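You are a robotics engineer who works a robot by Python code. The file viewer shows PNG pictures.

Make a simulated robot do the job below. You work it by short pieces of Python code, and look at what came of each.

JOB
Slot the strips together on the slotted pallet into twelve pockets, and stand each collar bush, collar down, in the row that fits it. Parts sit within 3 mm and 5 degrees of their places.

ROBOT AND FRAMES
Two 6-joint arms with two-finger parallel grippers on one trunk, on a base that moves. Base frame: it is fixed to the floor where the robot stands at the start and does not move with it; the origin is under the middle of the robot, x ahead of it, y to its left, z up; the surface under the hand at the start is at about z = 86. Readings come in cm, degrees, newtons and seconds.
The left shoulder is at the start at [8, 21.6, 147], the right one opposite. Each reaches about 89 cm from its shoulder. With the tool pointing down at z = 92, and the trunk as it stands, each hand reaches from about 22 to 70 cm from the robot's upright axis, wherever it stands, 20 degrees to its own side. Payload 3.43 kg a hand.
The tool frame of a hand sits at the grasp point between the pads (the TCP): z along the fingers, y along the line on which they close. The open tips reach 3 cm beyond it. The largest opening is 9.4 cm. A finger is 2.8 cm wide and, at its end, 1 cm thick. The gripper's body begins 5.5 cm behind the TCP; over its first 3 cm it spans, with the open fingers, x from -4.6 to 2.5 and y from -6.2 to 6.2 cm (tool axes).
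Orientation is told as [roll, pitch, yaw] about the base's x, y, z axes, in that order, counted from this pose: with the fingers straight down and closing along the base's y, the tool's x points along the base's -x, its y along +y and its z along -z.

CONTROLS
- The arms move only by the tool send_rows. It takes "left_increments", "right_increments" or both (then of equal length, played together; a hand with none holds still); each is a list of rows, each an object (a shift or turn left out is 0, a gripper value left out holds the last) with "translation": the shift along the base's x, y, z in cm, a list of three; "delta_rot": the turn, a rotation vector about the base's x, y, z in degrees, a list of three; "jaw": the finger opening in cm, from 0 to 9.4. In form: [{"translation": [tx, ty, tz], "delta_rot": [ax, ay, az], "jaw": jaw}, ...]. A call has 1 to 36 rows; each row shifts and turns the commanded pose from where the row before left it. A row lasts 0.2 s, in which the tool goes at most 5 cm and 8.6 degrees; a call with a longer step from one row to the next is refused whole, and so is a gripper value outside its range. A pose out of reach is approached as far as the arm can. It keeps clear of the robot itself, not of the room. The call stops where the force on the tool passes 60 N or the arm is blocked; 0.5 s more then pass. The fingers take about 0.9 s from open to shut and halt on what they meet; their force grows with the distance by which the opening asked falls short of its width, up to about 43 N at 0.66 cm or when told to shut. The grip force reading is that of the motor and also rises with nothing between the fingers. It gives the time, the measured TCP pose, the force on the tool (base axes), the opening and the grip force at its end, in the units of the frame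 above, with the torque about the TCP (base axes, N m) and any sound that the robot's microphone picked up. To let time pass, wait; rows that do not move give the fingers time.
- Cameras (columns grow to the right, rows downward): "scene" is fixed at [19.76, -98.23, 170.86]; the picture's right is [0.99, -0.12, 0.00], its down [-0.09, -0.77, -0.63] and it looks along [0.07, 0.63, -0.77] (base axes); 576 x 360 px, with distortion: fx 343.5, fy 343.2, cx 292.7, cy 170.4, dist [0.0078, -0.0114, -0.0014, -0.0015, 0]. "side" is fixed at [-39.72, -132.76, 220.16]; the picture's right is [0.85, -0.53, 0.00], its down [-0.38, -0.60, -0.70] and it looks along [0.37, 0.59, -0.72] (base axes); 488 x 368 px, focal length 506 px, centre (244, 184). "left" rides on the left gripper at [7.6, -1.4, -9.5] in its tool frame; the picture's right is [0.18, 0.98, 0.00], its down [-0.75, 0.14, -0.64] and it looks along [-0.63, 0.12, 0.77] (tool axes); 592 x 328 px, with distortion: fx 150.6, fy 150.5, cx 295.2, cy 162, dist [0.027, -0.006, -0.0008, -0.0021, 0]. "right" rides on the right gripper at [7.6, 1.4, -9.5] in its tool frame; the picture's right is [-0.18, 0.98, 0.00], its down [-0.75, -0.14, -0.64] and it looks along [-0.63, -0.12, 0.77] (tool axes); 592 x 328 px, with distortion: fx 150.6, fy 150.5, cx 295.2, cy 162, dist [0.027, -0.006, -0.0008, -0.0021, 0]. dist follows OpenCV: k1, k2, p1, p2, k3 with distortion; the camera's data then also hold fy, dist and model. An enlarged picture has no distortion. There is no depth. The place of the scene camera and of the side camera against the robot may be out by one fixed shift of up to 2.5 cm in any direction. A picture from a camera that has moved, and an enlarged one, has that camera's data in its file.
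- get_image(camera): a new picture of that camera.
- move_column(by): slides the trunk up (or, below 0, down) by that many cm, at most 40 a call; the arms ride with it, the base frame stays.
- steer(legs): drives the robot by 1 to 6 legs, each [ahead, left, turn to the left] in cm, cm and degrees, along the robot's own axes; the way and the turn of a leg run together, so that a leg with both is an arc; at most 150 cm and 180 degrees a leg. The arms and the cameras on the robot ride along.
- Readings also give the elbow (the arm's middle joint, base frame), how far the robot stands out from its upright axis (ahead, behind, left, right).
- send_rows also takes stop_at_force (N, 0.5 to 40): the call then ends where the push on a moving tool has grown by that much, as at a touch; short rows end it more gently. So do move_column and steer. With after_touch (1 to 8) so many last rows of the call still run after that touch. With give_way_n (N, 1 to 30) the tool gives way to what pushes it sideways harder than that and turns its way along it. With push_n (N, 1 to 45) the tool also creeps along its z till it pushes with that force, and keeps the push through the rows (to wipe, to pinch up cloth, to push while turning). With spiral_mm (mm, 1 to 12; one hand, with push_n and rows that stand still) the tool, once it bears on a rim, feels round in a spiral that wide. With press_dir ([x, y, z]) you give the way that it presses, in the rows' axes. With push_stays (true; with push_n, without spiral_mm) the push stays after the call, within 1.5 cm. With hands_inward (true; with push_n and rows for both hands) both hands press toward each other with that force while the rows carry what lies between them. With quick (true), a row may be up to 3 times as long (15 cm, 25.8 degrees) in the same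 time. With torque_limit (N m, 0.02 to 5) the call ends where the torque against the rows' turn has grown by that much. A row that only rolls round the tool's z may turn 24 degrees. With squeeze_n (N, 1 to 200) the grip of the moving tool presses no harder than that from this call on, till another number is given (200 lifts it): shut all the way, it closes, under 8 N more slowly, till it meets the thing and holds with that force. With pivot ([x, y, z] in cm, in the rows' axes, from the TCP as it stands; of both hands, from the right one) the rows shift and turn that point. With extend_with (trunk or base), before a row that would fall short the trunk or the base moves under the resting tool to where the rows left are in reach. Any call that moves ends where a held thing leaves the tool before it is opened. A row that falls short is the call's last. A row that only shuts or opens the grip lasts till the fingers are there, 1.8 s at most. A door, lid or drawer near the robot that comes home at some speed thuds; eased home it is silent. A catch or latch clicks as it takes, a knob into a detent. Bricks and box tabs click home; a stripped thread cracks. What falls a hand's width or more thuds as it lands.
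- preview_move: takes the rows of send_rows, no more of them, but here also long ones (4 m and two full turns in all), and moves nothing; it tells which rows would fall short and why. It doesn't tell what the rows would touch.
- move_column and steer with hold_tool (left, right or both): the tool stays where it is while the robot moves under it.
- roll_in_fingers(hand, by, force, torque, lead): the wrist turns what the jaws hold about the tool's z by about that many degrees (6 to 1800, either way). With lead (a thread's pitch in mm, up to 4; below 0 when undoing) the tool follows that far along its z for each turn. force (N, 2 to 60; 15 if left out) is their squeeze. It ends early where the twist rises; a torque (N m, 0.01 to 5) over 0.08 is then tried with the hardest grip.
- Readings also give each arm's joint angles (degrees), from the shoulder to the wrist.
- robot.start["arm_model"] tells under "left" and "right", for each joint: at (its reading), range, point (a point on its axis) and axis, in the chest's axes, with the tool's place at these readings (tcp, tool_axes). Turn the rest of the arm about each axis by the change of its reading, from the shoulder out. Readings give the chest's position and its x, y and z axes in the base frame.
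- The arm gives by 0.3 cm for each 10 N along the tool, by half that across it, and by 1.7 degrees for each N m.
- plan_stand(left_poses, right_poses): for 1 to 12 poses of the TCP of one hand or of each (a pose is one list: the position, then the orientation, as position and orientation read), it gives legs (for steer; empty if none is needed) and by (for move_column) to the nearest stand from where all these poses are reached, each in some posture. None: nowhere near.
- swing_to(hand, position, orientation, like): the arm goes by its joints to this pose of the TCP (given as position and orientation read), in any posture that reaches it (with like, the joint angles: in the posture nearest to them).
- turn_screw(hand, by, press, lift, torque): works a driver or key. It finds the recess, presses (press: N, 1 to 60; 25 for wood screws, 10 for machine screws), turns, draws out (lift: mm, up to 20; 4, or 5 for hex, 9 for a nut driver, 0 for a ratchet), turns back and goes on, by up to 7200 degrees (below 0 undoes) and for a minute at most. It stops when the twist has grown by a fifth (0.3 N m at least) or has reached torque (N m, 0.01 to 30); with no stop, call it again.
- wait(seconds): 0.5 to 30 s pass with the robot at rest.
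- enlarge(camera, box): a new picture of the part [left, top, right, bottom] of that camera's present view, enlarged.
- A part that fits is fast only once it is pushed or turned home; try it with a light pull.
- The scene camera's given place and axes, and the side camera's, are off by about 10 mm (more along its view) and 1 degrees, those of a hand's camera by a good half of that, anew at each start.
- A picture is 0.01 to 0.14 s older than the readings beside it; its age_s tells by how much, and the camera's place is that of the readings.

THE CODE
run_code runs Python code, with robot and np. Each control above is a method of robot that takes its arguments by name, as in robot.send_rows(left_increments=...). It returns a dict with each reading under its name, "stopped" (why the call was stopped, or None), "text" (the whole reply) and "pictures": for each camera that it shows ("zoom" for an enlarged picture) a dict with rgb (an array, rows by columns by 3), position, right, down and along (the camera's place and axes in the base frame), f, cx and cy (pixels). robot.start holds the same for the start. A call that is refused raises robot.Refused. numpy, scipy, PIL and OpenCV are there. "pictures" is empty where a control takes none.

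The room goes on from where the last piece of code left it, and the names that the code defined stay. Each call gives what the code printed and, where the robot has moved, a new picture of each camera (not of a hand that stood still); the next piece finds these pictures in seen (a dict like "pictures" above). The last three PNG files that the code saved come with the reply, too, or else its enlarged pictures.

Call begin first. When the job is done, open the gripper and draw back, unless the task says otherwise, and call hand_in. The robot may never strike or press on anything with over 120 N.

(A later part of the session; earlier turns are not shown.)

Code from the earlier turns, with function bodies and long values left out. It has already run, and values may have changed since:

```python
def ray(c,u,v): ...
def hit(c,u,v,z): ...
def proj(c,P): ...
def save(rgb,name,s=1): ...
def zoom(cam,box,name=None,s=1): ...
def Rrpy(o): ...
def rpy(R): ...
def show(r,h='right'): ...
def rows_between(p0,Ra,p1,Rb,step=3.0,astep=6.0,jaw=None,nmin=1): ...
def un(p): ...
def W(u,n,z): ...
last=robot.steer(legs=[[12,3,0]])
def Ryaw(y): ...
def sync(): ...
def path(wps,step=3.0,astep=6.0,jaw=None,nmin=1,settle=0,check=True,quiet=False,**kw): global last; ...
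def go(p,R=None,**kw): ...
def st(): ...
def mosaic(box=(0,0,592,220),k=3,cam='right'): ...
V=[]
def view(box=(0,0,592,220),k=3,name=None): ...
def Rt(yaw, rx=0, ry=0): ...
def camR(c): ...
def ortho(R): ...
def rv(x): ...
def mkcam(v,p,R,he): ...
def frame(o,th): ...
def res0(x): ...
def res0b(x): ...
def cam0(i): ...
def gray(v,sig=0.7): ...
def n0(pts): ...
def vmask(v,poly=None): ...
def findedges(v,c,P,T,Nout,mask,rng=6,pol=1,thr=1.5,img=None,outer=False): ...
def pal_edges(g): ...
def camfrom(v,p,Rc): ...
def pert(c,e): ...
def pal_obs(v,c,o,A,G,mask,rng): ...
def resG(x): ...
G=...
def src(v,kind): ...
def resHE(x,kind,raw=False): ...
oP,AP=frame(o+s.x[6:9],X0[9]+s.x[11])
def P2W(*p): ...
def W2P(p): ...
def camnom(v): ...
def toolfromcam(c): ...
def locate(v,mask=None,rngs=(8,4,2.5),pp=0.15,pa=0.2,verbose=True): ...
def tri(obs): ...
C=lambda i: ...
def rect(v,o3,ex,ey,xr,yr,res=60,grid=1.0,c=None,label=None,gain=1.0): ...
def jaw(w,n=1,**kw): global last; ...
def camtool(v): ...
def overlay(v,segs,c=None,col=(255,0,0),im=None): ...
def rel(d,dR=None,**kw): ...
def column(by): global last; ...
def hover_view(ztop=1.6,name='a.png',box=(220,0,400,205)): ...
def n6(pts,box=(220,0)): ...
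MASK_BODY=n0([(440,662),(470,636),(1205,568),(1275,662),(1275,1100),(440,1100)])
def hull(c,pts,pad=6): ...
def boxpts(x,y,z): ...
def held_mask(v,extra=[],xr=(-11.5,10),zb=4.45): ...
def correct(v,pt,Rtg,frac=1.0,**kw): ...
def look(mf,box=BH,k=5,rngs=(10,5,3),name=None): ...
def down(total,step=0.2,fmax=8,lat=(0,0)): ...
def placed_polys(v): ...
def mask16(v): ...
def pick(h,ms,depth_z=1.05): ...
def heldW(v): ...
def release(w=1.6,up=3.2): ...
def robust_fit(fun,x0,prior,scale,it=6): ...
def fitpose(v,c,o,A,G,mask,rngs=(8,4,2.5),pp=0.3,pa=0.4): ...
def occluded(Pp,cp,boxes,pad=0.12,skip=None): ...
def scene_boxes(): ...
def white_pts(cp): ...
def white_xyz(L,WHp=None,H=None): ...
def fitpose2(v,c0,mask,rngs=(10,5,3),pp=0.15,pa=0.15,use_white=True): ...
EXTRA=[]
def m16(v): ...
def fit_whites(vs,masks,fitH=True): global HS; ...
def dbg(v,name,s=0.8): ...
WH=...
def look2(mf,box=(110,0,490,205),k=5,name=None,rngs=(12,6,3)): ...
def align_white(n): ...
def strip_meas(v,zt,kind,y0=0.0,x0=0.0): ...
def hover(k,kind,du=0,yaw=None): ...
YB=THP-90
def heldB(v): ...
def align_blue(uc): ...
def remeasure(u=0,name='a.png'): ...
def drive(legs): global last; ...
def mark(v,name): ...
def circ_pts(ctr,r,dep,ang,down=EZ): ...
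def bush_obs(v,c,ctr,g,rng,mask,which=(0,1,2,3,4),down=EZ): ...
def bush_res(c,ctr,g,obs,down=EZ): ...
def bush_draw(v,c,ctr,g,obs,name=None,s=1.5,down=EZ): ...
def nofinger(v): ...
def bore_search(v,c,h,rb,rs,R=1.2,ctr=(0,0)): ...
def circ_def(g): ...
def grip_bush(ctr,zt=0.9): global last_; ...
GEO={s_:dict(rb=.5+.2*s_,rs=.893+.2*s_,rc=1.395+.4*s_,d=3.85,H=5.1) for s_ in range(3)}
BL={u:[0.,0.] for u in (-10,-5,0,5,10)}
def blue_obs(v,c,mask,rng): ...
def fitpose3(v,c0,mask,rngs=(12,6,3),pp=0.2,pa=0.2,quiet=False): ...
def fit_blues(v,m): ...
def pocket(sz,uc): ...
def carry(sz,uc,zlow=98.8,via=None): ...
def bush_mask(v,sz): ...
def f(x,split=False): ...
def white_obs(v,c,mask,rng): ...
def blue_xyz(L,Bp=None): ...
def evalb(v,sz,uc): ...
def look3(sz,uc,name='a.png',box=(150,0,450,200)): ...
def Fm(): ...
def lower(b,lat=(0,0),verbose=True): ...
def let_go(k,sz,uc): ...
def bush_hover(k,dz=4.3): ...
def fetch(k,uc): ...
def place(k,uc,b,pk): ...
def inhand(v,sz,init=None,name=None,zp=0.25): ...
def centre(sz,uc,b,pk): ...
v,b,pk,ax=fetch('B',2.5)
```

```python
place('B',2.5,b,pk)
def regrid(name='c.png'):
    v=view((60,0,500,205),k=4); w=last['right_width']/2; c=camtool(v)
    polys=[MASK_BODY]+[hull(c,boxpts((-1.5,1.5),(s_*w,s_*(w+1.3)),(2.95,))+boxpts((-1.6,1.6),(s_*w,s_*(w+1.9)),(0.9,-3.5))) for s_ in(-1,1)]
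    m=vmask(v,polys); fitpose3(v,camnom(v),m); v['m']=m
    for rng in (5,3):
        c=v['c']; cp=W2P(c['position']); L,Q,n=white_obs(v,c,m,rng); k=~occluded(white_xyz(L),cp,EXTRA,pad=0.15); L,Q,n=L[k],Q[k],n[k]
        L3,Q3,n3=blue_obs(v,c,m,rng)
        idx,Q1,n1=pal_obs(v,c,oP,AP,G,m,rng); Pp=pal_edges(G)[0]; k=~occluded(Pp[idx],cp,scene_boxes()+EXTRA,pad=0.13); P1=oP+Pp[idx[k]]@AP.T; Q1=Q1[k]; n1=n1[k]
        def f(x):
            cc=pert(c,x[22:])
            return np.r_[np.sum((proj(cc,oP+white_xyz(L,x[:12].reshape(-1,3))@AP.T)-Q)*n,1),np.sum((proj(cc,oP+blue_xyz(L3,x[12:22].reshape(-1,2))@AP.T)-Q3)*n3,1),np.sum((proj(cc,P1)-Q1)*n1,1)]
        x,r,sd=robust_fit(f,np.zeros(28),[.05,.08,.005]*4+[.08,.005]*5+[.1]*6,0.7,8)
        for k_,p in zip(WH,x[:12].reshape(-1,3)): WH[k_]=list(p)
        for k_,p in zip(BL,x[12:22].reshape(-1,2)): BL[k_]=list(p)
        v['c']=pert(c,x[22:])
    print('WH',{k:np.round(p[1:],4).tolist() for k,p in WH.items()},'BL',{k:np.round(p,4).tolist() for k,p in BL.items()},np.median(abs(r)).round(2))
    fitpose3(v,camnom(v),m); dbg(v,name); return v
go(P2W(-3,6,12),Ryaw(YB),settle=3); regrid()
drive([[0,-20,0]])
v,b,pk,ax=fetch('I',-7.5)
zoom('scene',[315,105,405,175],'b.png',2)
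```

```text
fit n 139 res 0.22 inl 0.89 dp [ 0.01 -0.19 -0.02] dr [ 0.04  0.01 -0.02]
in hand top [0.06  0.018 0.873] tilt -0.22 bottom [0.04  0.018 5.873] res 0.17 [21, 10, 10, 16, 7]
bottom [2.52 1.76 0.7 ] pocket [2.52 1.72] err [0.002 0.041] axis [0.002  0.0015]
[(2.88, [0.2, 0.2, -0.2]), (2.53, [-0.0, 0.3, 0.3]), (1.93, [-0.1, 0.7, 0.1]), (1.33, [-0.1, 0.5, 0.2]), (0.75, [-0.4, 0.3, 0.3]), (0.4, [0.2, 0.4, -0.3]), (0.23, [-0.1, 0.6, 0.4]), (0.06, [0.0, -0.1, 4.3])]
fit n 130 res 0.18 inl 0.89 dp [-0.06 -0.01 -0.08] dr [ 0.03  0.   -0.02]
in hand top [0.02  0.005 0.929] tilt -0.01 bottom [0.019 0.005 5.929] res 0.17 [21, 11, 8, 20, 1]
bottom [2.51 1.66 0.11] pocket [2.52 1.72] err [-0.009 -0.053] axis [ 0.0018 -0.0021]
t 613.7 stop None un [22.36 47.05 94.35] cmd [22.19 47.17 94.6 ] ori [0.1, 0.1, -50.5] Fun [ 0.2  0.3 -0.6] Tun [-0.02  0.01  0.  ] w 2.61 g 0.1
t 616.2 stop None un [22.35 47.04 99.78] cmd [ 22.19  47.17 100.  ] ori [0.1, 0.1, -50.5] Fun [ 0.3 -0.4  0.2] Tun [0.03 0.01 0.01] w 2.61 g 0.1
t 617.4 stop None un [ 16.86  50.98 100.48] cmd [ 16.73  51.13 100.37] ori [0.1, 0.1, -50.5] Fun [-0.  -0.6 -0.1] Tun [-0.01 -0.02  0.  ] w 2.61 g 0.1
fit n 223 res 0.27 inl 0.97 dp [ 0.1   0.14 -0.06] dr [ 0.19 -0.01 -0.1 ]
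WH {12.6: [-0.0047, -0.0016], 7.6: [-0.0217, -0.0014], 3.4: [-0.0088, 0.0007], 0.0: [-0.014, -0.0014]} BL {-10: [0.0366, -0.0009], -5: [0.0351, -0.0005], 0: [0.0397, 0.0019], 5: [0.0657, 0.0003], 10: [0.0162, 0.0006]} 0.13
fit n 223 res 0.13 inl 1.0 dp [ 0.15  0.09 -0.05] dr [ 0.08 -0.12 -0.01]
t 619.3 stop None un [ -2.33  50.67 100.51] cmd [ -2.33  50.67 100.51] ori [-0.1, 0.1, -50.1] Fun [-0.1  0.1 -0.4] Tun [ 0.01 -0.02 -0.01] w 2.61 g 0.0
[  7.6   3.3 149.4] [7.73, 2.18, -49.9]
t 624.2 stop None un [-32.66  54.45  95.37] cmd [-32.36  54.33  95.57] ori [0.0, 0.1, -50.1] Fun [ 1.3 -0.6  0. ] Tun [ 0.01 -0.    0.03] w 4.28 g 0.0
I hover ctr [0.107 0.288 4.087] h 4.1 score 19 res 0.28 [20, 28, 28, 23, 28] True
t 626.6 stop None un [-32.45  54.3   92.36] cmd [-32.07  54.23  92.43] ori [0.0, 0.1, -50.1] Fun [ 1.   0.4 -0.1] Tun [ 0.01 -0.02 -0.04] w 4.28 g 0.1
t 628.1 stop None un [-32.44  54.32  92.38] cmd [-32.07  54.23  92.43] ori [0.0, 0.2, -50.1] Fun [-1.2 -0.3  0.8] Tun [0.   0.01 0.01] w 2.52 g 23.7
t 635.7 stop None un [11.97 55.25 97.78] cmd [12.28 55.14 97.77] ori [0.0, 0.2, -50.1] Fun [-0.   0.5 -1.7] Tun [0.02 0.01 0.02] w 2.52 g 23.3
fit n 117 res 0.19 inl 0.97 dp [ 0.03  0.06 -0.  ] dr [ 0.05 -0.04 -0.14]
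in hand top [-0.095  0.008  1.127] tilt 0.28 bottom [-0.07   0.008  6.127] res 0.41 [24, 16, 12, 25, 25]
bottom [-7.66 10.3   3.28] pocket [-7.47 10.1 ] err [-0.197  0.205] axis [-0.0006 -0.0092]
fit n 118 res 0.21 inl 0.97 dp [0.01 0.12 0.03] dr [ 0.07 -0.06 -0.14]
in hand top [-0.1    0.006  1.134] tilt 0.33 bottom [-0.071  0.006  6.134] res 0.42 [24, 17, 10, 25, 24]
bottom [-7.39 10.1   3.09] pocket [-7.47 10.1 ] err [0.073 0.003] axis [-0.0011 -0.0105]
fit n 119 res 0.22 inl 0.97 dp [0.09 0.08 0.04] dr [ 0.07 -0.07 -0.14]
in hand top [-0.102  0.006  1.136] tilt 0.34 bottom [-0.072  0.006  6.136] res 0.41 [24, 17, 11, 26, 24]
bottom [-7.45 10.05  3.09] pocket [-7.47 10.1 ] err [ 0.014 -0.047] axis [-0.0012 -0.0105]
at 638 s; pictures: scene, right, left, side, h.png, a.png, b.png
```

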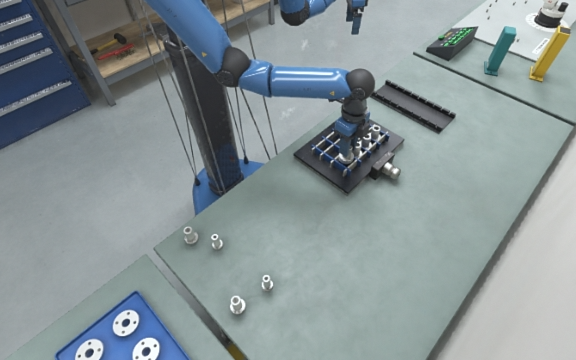

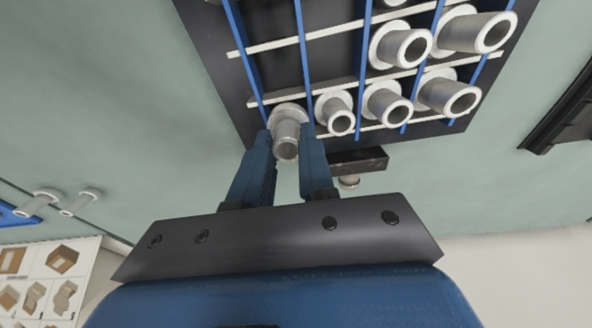

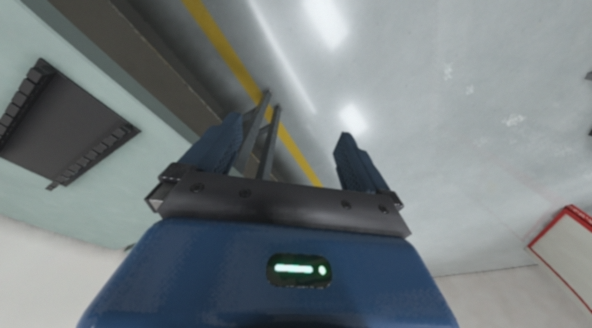

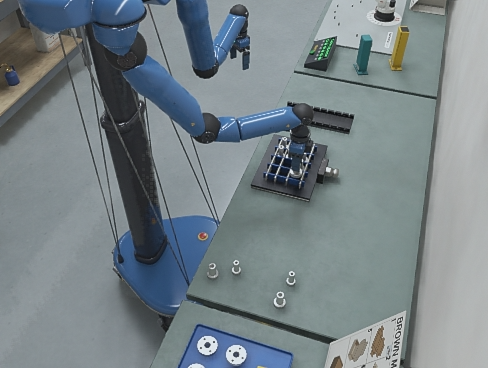

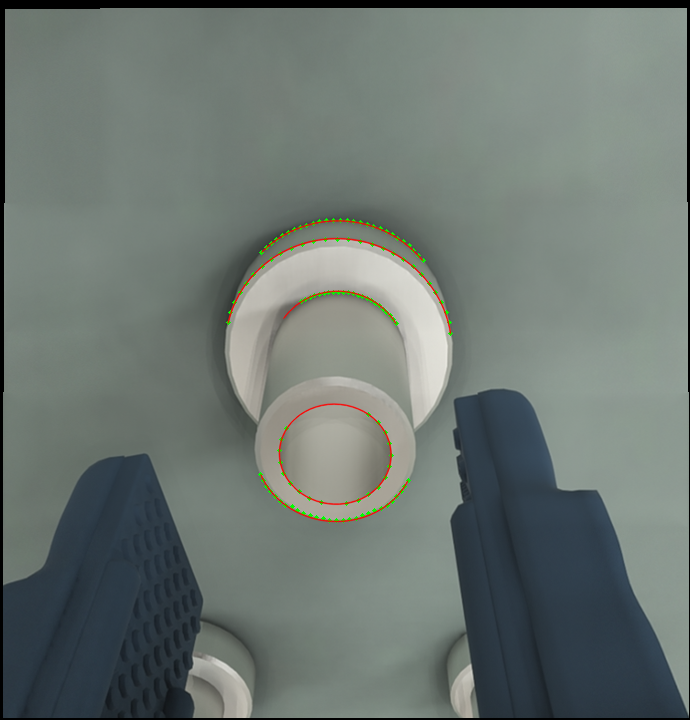

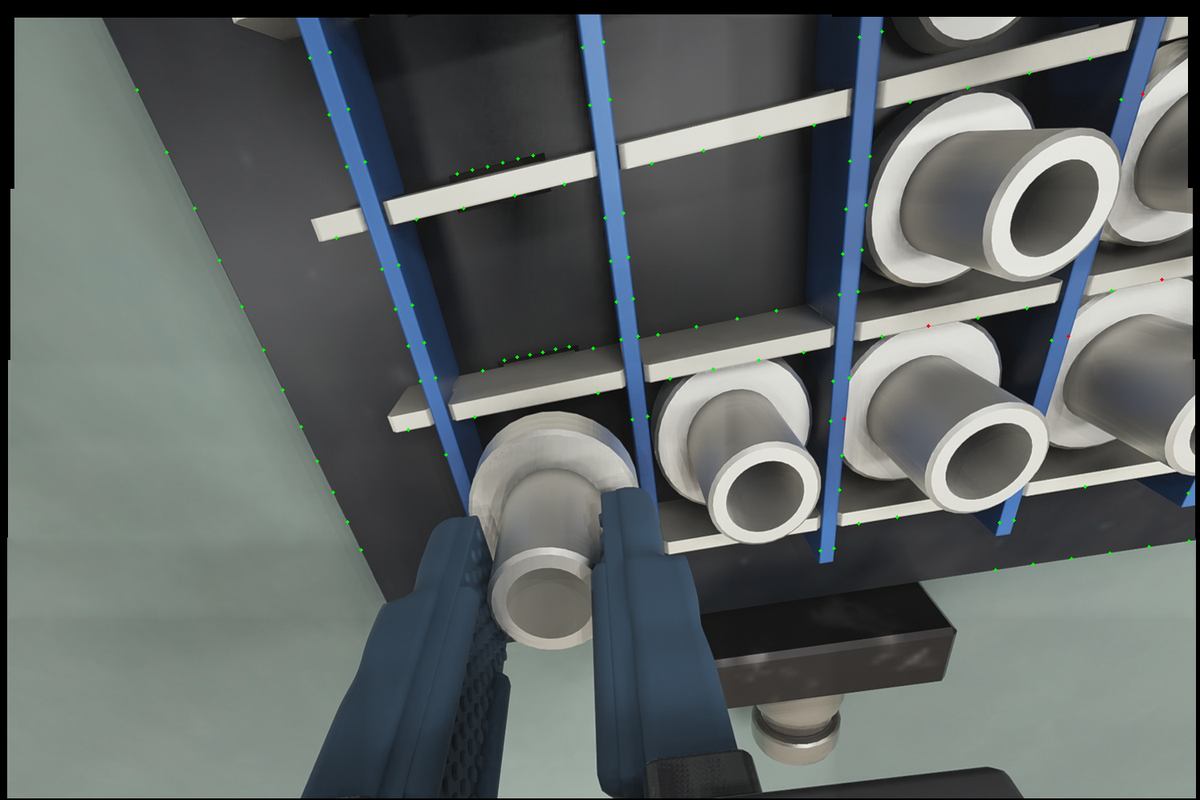

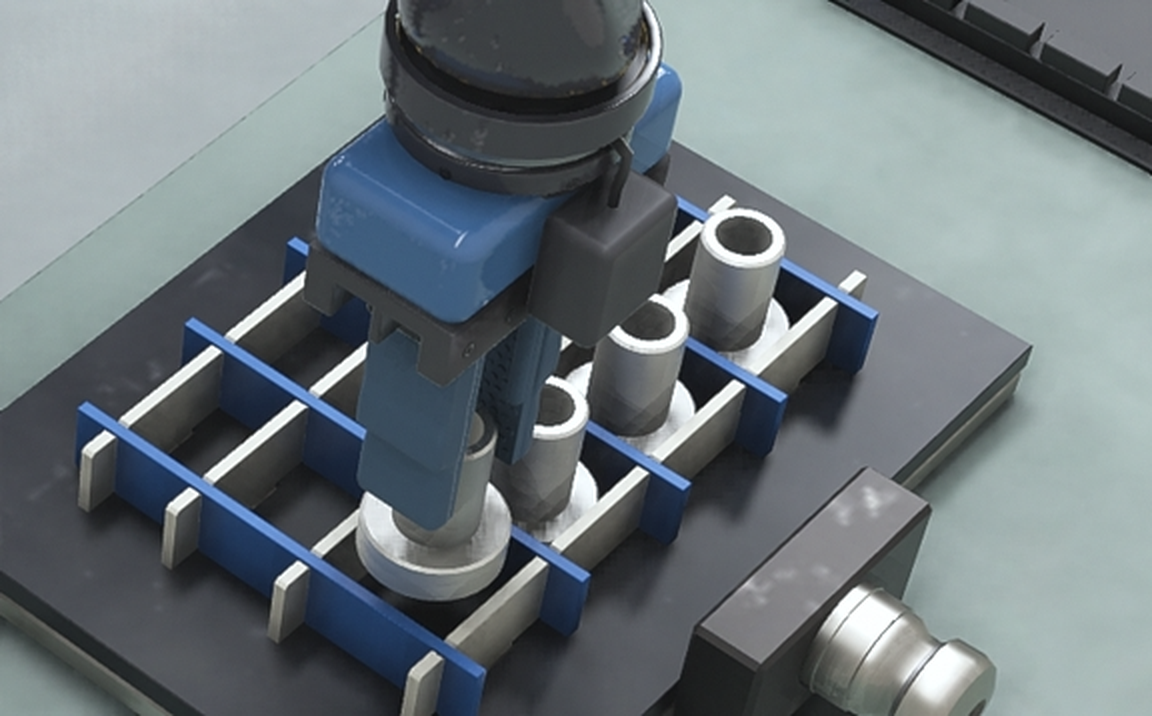

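```python
place('I',-7.5,b,pk)
v,b,pk,ax=fetch('D',-2.5)
zoom('scene',[315,105,405,175],'b.png',2)
```

```text
fit n 103 res 0.19 inl 0.98 dp [ 0.04  0.05 -0.01] dr [ 0.04 -0.05 -0.14]
in hand top [-0.069  0.018  1.089] tilt -0.15 bottom [-0.082  0.018  6.089] res 0.15 [24, 16, 14, 22, 17]
bottom [-7.43 10.15  0.76] pocket [-7.47 10.1 ] err [0.033 0.053] axis [-0.0009 -0.0015]
[(2.79, [-0.1, 0.1, 0.0]), (2.44, [0.0, -0.0, -0.2]), (1.84, [0.4, -0.2, -0.2]), (1.24, [0.1, 0.3, 0.0]), (0.75, [0.5, 0.2, -0.0]), (0.46, [0.3, -0.1, -0.2]), (0.29, [0.3, 0.3, 0.1]), (0.12, [0.6, 0.5, 2.4]), (-0.05, [-0.5, -0.7, 7.4])]
fit n 103 res 0.16 inl 0.97 dp [-0.02  0.01 -0.  ] dr [0.03 0.07 0.06]
in hand top [-0.071  0.016  1.092] tilt -0.12 bottom [-0.082  0.016  6.092] res 0.15 [24, 14, 11, 21, 5]
bottom [-7.51 10.09  0.17] pocket [-7.47 10.1 ] err [-0.047 -0.01 ] axis [-0.0005 -0.0019]
t 653.1 stop None un [12.04 55.16 94.78] cmd [12.36 54.91 94.6 ] ori [-0.1, 0.3, -50.3] Fun [ 0.6 -0.  -0.6] Tun [0.02 0.01 0.  ] w 3.44 g 0.0
t 655.5 stop None un [12.15 54.95 99.92] cmd [ 12.36  54.91 100.  ] ori [-0.1, 0.3, -50.3] Fun [0.6 0.4 0.8] Tun [-0.01  0.    0.01] w 3.44 g 0.0
t 661.5 stop None un [-35.15  40.25  95.53] cmd [-34.79  40.03  95.57] ori [0.1, 0.2, -50.4] Fun [-0.1 -1.1 -0.5] Tun [ 0.    0.   -0.02] w 3.93 g 0.0
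D hover ctr [0.128 0.206 4.259] h 4.26 score 21 res 0.28 [22, 28, 28, 28, 28] True
t 663.9 stop None un [-34.71  39.93  92.22] cmd [-34.58  39.9   92.26] ori [0.1, 0.2, -50.3] Fun [-0.6  1.5 -0.1] Tun [-0.01  0.02 -0.01] w 3.93 g 0.1
t 665.5 stop None un [-34.94  39.97  92.09] cmd [-34.58  39.9   92.26] ori [0.0, 0.2, -50.4] Fun [-0.5 -0.  -0.5] Tun [-0.01 -0.05  0.  ] w 2.12 g 22.3
t 673.8 stop None un [17.12 50.66 97.78] cmd [17.38 50.63 97.77] ori [0.1, 0.2, -50.4] Fun [-0.5  0.5 -1.7] Tun [0.   0.03 0.  ] w 2.12 g 22.5
fit n 179 res 0.08 inl 0.99 dp [-0.01  0.06  0.01] dr [-0.01 -0.04  0.12]
in hand top [-0.075  0.014  0.863] tilt 0.17 bottom [-0.06   0.014  5.863] res 0.6 [22, 7, 18, 25, 28]
bottom [-2.6   5.63  3.57] pocket [-2.46  5.49] err [-0.136  0.145] axis [ 0.0011 -0.0063]
fit n 178 res 0.14 inl 0.99 dp [0.07 0.02 0.06] dr [ 0.01 -0.05  0.12]
in hand top [-0.085  0.01   0.878] tilt 0.28 bottom [-0.061  0.01   5.878] res 0.64 [22, 9, 16, 25, 28]
bottom [-2.48  5.39  3.07] pocket [-2.46  5.49] err [-0.016 -0.097] axis [ 0.0009 -0.0084]
fit n 180 res 0.14 inl 0.99 dp [-0.06 -0.07 -0.05] dr [-0.   -0.05  0.12]
in hand top [-0.086  0.01   0.881] tilt 0.29 bottom [-0.061  0.01   5.881] res 0.67 [22, 9, 16, 25, 28]
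bottom [-2.54  5.48  3.09] pocket [-2.46  5.49] err [-0.078 -0.005] axis [ 0.0009 -0.0084]
fit n 179 res 0.16 inl 0.98 dp [ 0.04 -0.02  0.02] dr [ 0.   -0.05  0.12]
in hand top [-0.088  0.01   0.883] tilt 0.28 bottom [-0.064  0.01   5.883] res 0.6 [22, 9, 17, 24, 28]
bottom [-2.45  5.44  3.1 ] pocket [-2.46  5.49] err [ 0.011 -0.046] axis [ 0.0008 -0.0084]
at 677 s; pictures: scene, right, side, h.png, a.png, b.png
```

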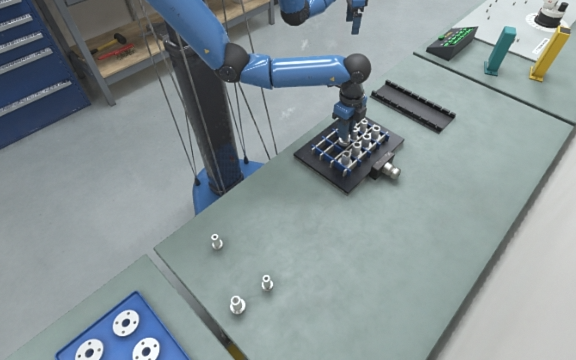

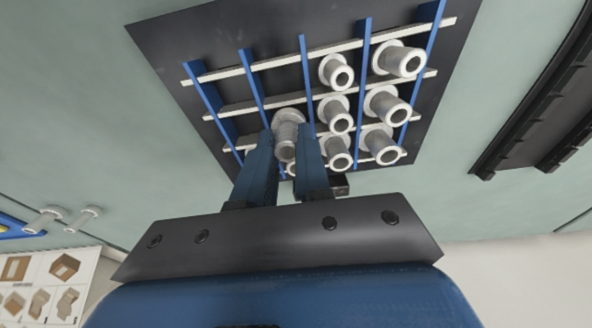

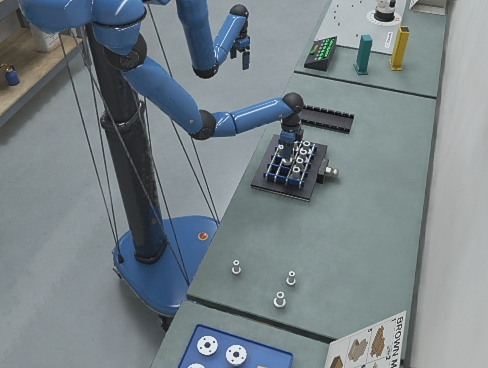

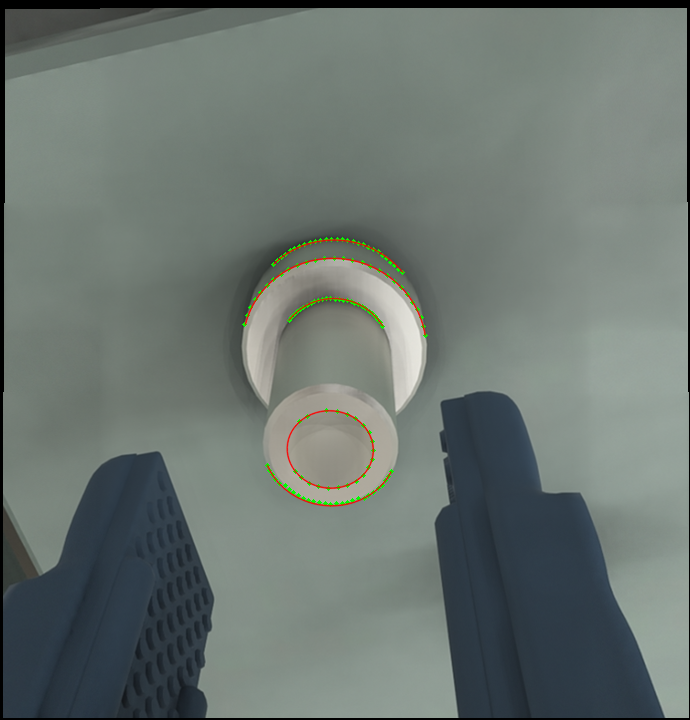

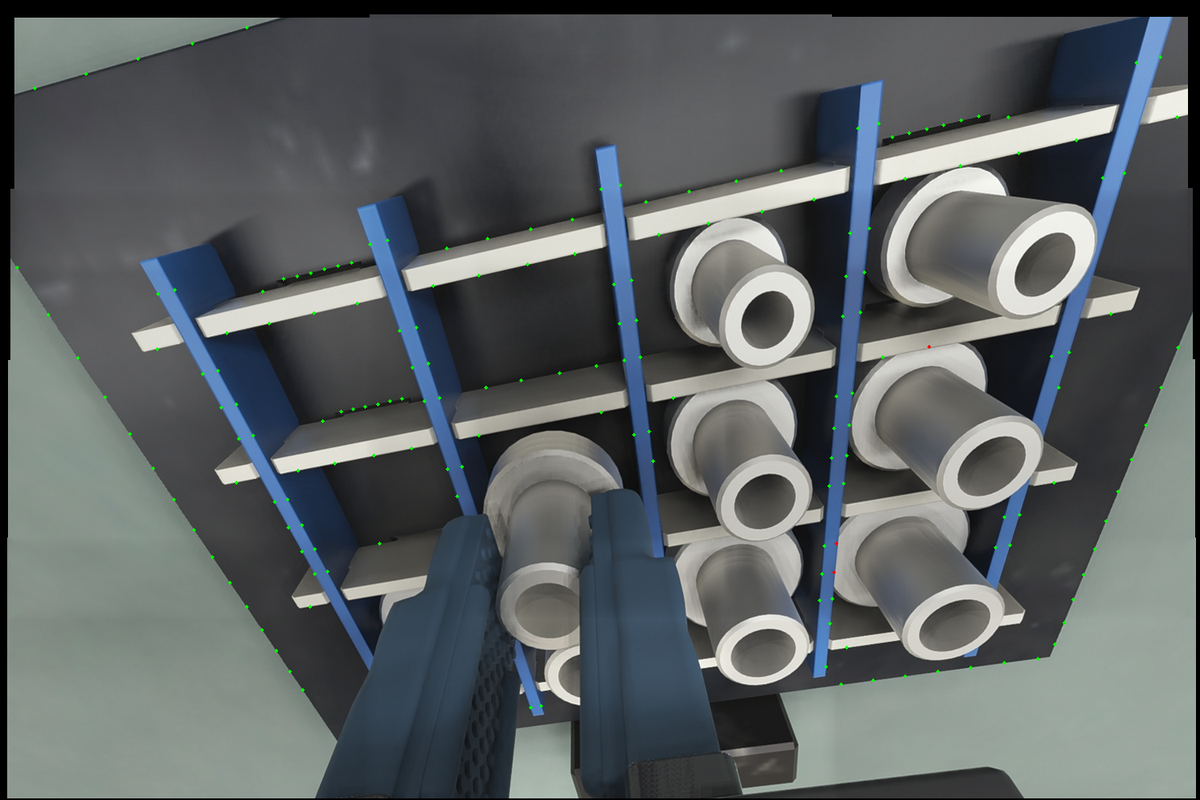

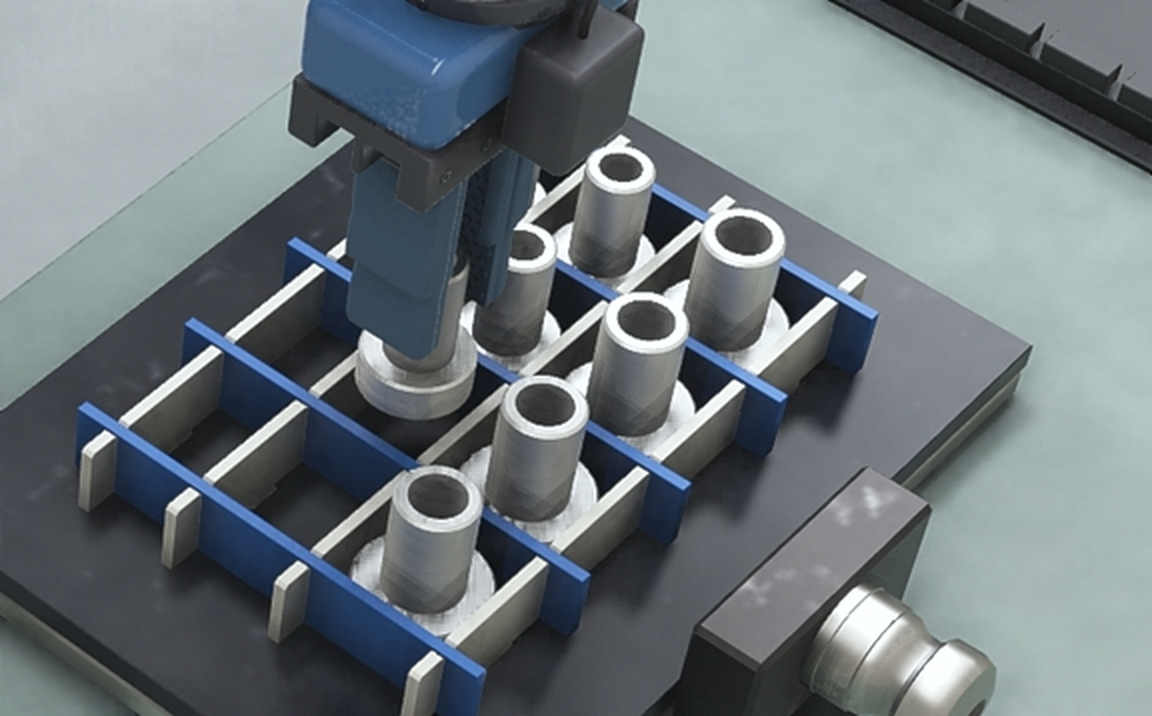

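```python
place('D',-2.5,b,pk)
drive([[0,-5,0]])
v,b,pk,ax=fetch('K',-7.5)
zoom('scene',[315,105,405,175],'b.png',2)
```

```text
fit n 148 res 0.14 inl 0.99 dp [ 0.09  0.13 -0.02] dr [-0.01 -0.05  0.11]
in hand top [-0.062  0.017  0.852] tilt -0.13 bottom [-0.074  0.017  5.852] res 0.19 [22, 13, 12, 24, 12]
bottom [-2.45  5.57  0.77] pocket [-2.46  5.49] err [0.009 0.083] axis [ 0.0009 -0.001 ]
[(2.8, [0.4, 0.1, 0.1]), (2.45, [0.5, 0.1, -0.7]), (1.85, [0.3, 0.3, 0.0]), (1.25, [0.3, 0.1, -0.3]), (0.75, [0.1, 0.1, -0.6]), (0.47, [0.5, -0.1, -0.3]), (0.3, [0.6, 0.1, -0.5]), (0.13, [0.1, 0.3, 1.6]), (-0.04, [-0.8, -0.6, 6.3])]
fit n 144 res 0.15 inl 0.99 dp [ 0.02  0.01 -0.1 ] dr [-0.02 -0.04  0.12]
in hand top [-0.077  0.013  0.872] tilt -0.17 bottom [-0.092  0.013  5.872] res 0.16 [22, 14, 8, 21, 1]
bottom [-2.35  5.42  0.15] pocket [-2.46  5.49] err [ 0.114 -0.07 ] axis [-0.0006 -0.0002]
t 691.5 stop None un [17.32 50.5  94.46] cmd [17.58 50.55 94.34] ori [0.0, 0.3, -50.4] Fun [-0.1 -0.1 -0.4] Tun [0.02 0.03 0.  ] w 3.03 g 0.1
t 694.0 stop None un [17.19 50.44 99.71] cmd [17.58 50.55 99.74] ori [0.1, 0.2, -50.4] Fun [-0.7  0.8 -0.5] Tun [ 0.03 -0.   -0.02] w 3.03 g 0.0
t 695.5 stop None un [11.95 50.41 99.97] cmd [11.95 50.41 99.97] ori [0.3, 0.2, -50.2] Fun [-0.4 -0.9 -0.2] Tun [-0.06  0.   -0.01] w 3.03 g 0.0
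[  1.5   3.1 149.2] [3.86, -1.16, -49.9]
t 702.2 stop None un [-38.19  62.54  95.47] cmd [-38.48  62.57  95.57] ori [-0.1, -0.1, -50.1] Fun [0.6 0.1 0. ] Tun [ 0.03 -0.    0.03] w 3.93 g 0.0
K hover ctr [ 0.147 -0.229  4.224] h 4.2 score 29 res 0.35 [28, 28, 28, 28, 28] True
t 704.8 stop None un [-38.29  62.38  92.24] cmd [-38.7   62.42  92.3 ] ori [-0.1, -0.1, -50.1] Fun [-0.1 -0.9  0.1] Tun [ 0.03 -0.   -0.01] w 3.93 g 0.1
t 706.6 stop None un [-38.29  62.42  92.27] cmd [-38.7   62.42  92.3 ] ori [-0.1, -0.1, -50.1] Fun [ 0.2 -0.2  0.5] Tun [0.   0.03 0.03] w 2.08 g 23.4
t 714.5 stop None un [12.77 50.56 97.77] cmd [12.38 50.53 97.77] ori [-0.3, -0.2, -50.1] Fun [-0.4  1.1 -1.7] Tun [-0.02 -0.03 -0.06] w 2.08 g 23.9
fit n 146 res 0.22 inl 0.94 dp [ 0.05  0.03 -0.08] dr [ 0.2   0.   -0.06]
in hand top [-0.046  0.007  1.026] tilt 0.46 bottom [-0.006  0.007  6.026] res 0.49 [23, 5, 14, 26, 23]
bottom [-6.96  5.51  3.27] pocket [-7.46  5.49] err [0.508 0.024] axis [-0.0052 -0.008 ]
fit n 139 res 0.23 inl 0.94 dp [0.05 0.14 0.03] dr [ 0.21 -0.01 -0.08]
in hand top [-0.038  0.01   1.017] tilt 0.49 bottom [0.004 0.01  6.017] res 0.59 [23, 9, 16, 26, 28]
bottom [-7.5   5.37  3.1 ] pocket [-7.46  5.49] err [-0.035 -0.122] axis [-0.0053 -0.0086]
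fit n 137 res 0.22 inl 0.95 dp [ 0.03 -0.03  0.04] dr [ 0.22 -0.02 -0.07]
in hand top [-0.037  0.011  1.013] tilt 0.48 bottom [0.005 0.011 6.013] res 0.68 [22, 5, 16, 26, 28]
bottom [-7.38  5.5   3.12] pocket [-7.46  5.49] err [0.081 0.013] axis [-0.0055 -0.0087]
fit n 138 res 0.25 inl 0.93 dp [0.11 0.08 0.1 ] dr [ 0.2  -0.02 -0.07]
in hand top [-0.038  0.011  1.016] tilt 0.49 bottom [0.004 0.011 6.016] res 0.68 [23, 6, 16, 26, 28]
bottom [-7.43  5.46  3.14] pocket [-7.46  5.49] err [ 0.032 -0.031] axis [-0.0056 -0.0086]
at 718 s; pictures: scene, right, left, side, h.png, a.png, b.png
```

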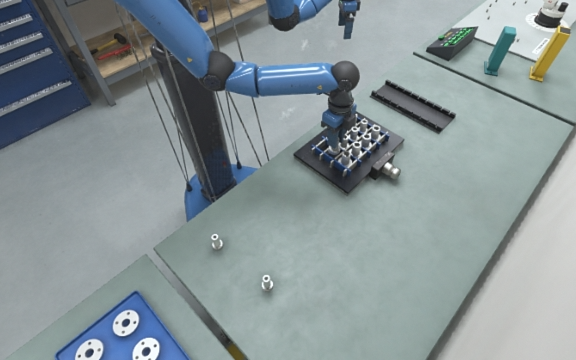

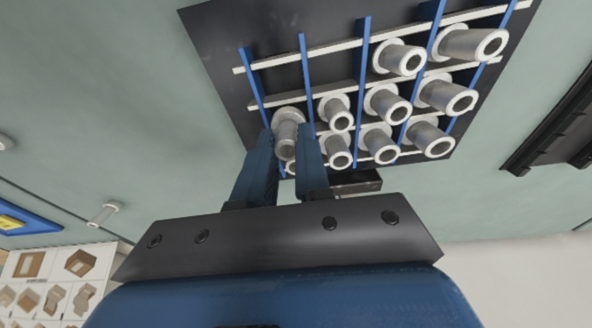

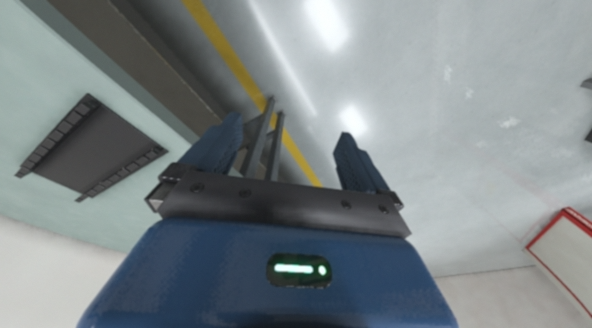

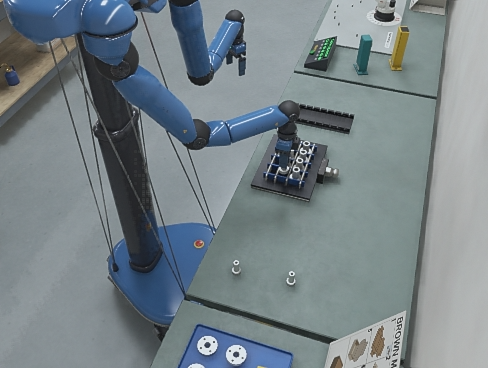

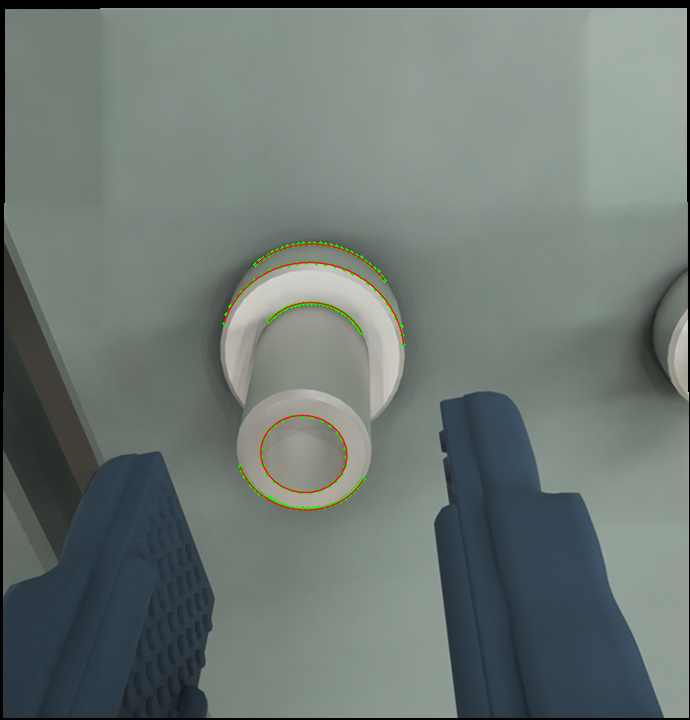

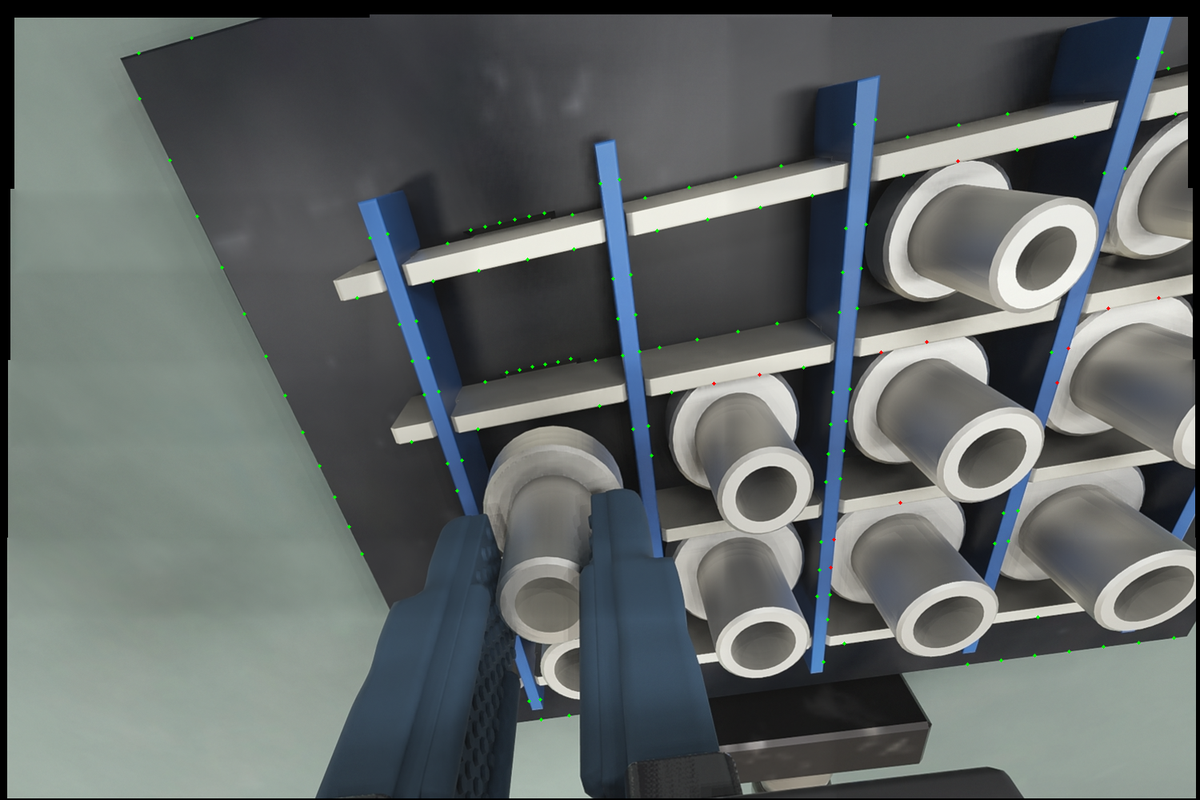

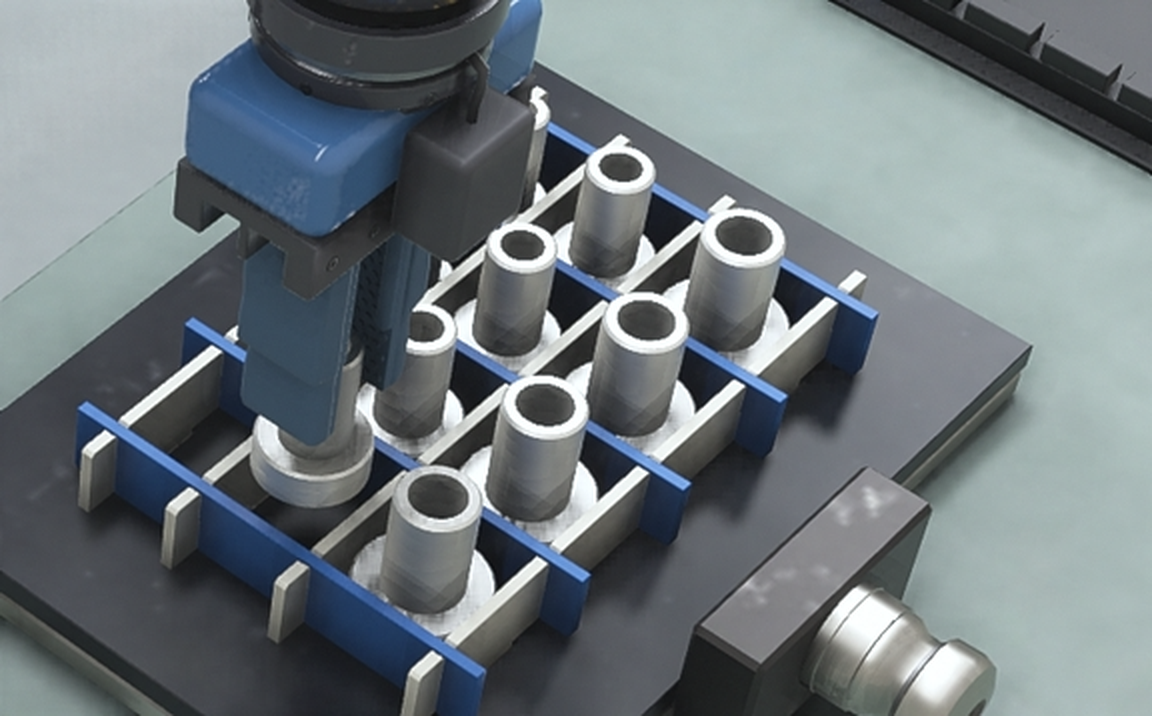

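```python
place('K',-7.5,b,pk)
v,b,pk,ax=fetch('L',-2.5)
zoom('scene',[315,105,405,175],'b.png',2)
```

```text
fit n 106 res 0.24 inl 0.96 dp [ 0.11  0.06 -0.02] dr [ 0.14 -0.04 -0.08]
in hand top [-0.03   0.012  1.01 ] tilt 0.14 bottom [-0.017  0.012  6.01 ] res 0.19 [23, 14, 12, 25, 7]
bottom [-7.46  5.47  0.74] pocket [-7.46  5.49] err [ 0.005 -0.015] axis [-0.0059 -0.0014]
[(2.84, [-0.0, -0.2, -0.6]), (2.49, [-0.0, 0.1, -0.4]), (1.89, [0.0, 0.5, -0.9]), (1.29, [-0.1, 0.4, -0.1]), (0.75, [-0.3, 0.1, -0.5]), (0.44, [0.1, 0.2, -0.6]), (0.27, [-0.2, -0.0, -0.3]), (0.1, [-0.9, -0.5, 3.4])]
fit n 105 res 0.26 inl 0.95 dp [ 0.05  0.04 -0.05] dr [ 0.04  0.04 -0.08]
in hand top [-0.036  0.01   1.022] tilt 0.13 bottom [-0.025  0.01   6.022] res 0.22 [23, 14, 8, 26, 3]
bottom [-7.56  5.56  0.15] pocket [-7.46  5.49] err [-0.095  0.077] axis [-0.0045 -0.0011]
t 730.6 stop None un [12.25 50.55 94.56] cmd [11.78 50.63 94.61] ori [-0.3, -0.1, -50.2] Fun [-0.3  0.2 -0.4] Tun [ 0.05 -0.01  0.  ] w 3.02 g 0.1
t 733.1 stop None un [12.23 50.42 99.99] cmd [ 11.78  50.63 100.01] ori [-0.4, -0.1, -50.1] Fun [-0.1 -0.9  0.8] Tun [ 0.01 -0.02  0.01] w 3.02 g 0.1
t 738.8 stop None un [-29.83  63.6   95.49] cmd [-30.09  63.81  95.57] ori [-0.3, -0.1, -50.1] Fun [ 0.3 -0.7  0.2] Tun [-0.   -0.01 -0.01] w 3.5 g 0.0
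L hover ctr [-0.253 -0.398  4.177] h 4.22 score 63 res 0.41 [28, 28, 28, 28, 28] True
t 741.3 stop None un [-30.01  63.92  92.14] cmd [-30.49  64.06  92.34] ori [-0.3, 0.0, -50.1] Fun [-0.9 -0.1  0.6] Tun [-0.01  0.01 -0.02] w 3.5 g 0.0
t 743.0 stop None un [-29.99  63.91  92.15] cmd [-30.49  64.06  92.34] ori [-0.3, 0.0, -50.1] Fun [ 0.2 -0.5  1.3] Tun [-0.06  0.03  0.02] w 1.71 g 22.5
t 750.9 stop None un [17.87 46.57 97.84] cmd [17.46 46.84 97.77] ori [-0.4, 0.1, -50.1] Fun [ 0.2  0.1 -0.7] Tun [0.   0.01 0.  ] w 1.71 g 22.6
fit n 143 res 0.16 inl 0.97 dp [0.08 0.05 0.03] dr [-0.06  0.06 -0.06]
in hand top [-0.029 -0.004  0.992] tilt 0.75 bottom [ 0.036 -0.004  5.992] res 0.7 [21, 12, 24, 24, 28]
bottom [-1.91  1.43  3.52] pocket [-2.47  1.69] err [ 0.558 -0.262] axis [-0.0059 -0.0137]
fit n 142 res 0.16 inl 0.98 dp [ 0.05 -0.01 -0.09] dr [-0.08  0.06 -0.06]
in hand top [-0.021 -0.001  0.98 ] tilt 0.67 bottom [ 0.038 -0.001  5.98 ] res 0.61 [21, 7, 19, 24, 28]
bottom [-2.46  1.76  3.01] pocket [-2.47  1.69] err [0.006 0.075] axis [-0.006  -0.0121]
fit n 141 res 0.15 inl 0.99 dp [ 0.07 -0.03  0.05] dr [-0.06  0.05 -0.06]
in hand top [-0.019 -0.001  0.977] tilt 0.67 bottom [ 0.039 -0.001  5.977] res 0.63 [21, 6, 18, 24, 28]
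bottom [-2.53  1.71  3.04] pocket [-2.47  1.69] err [-0.065  0.021] axis [-0.006  -0.0123]
at 753 s; pictures: scene, right, side, h.png, a.png, b.png
```

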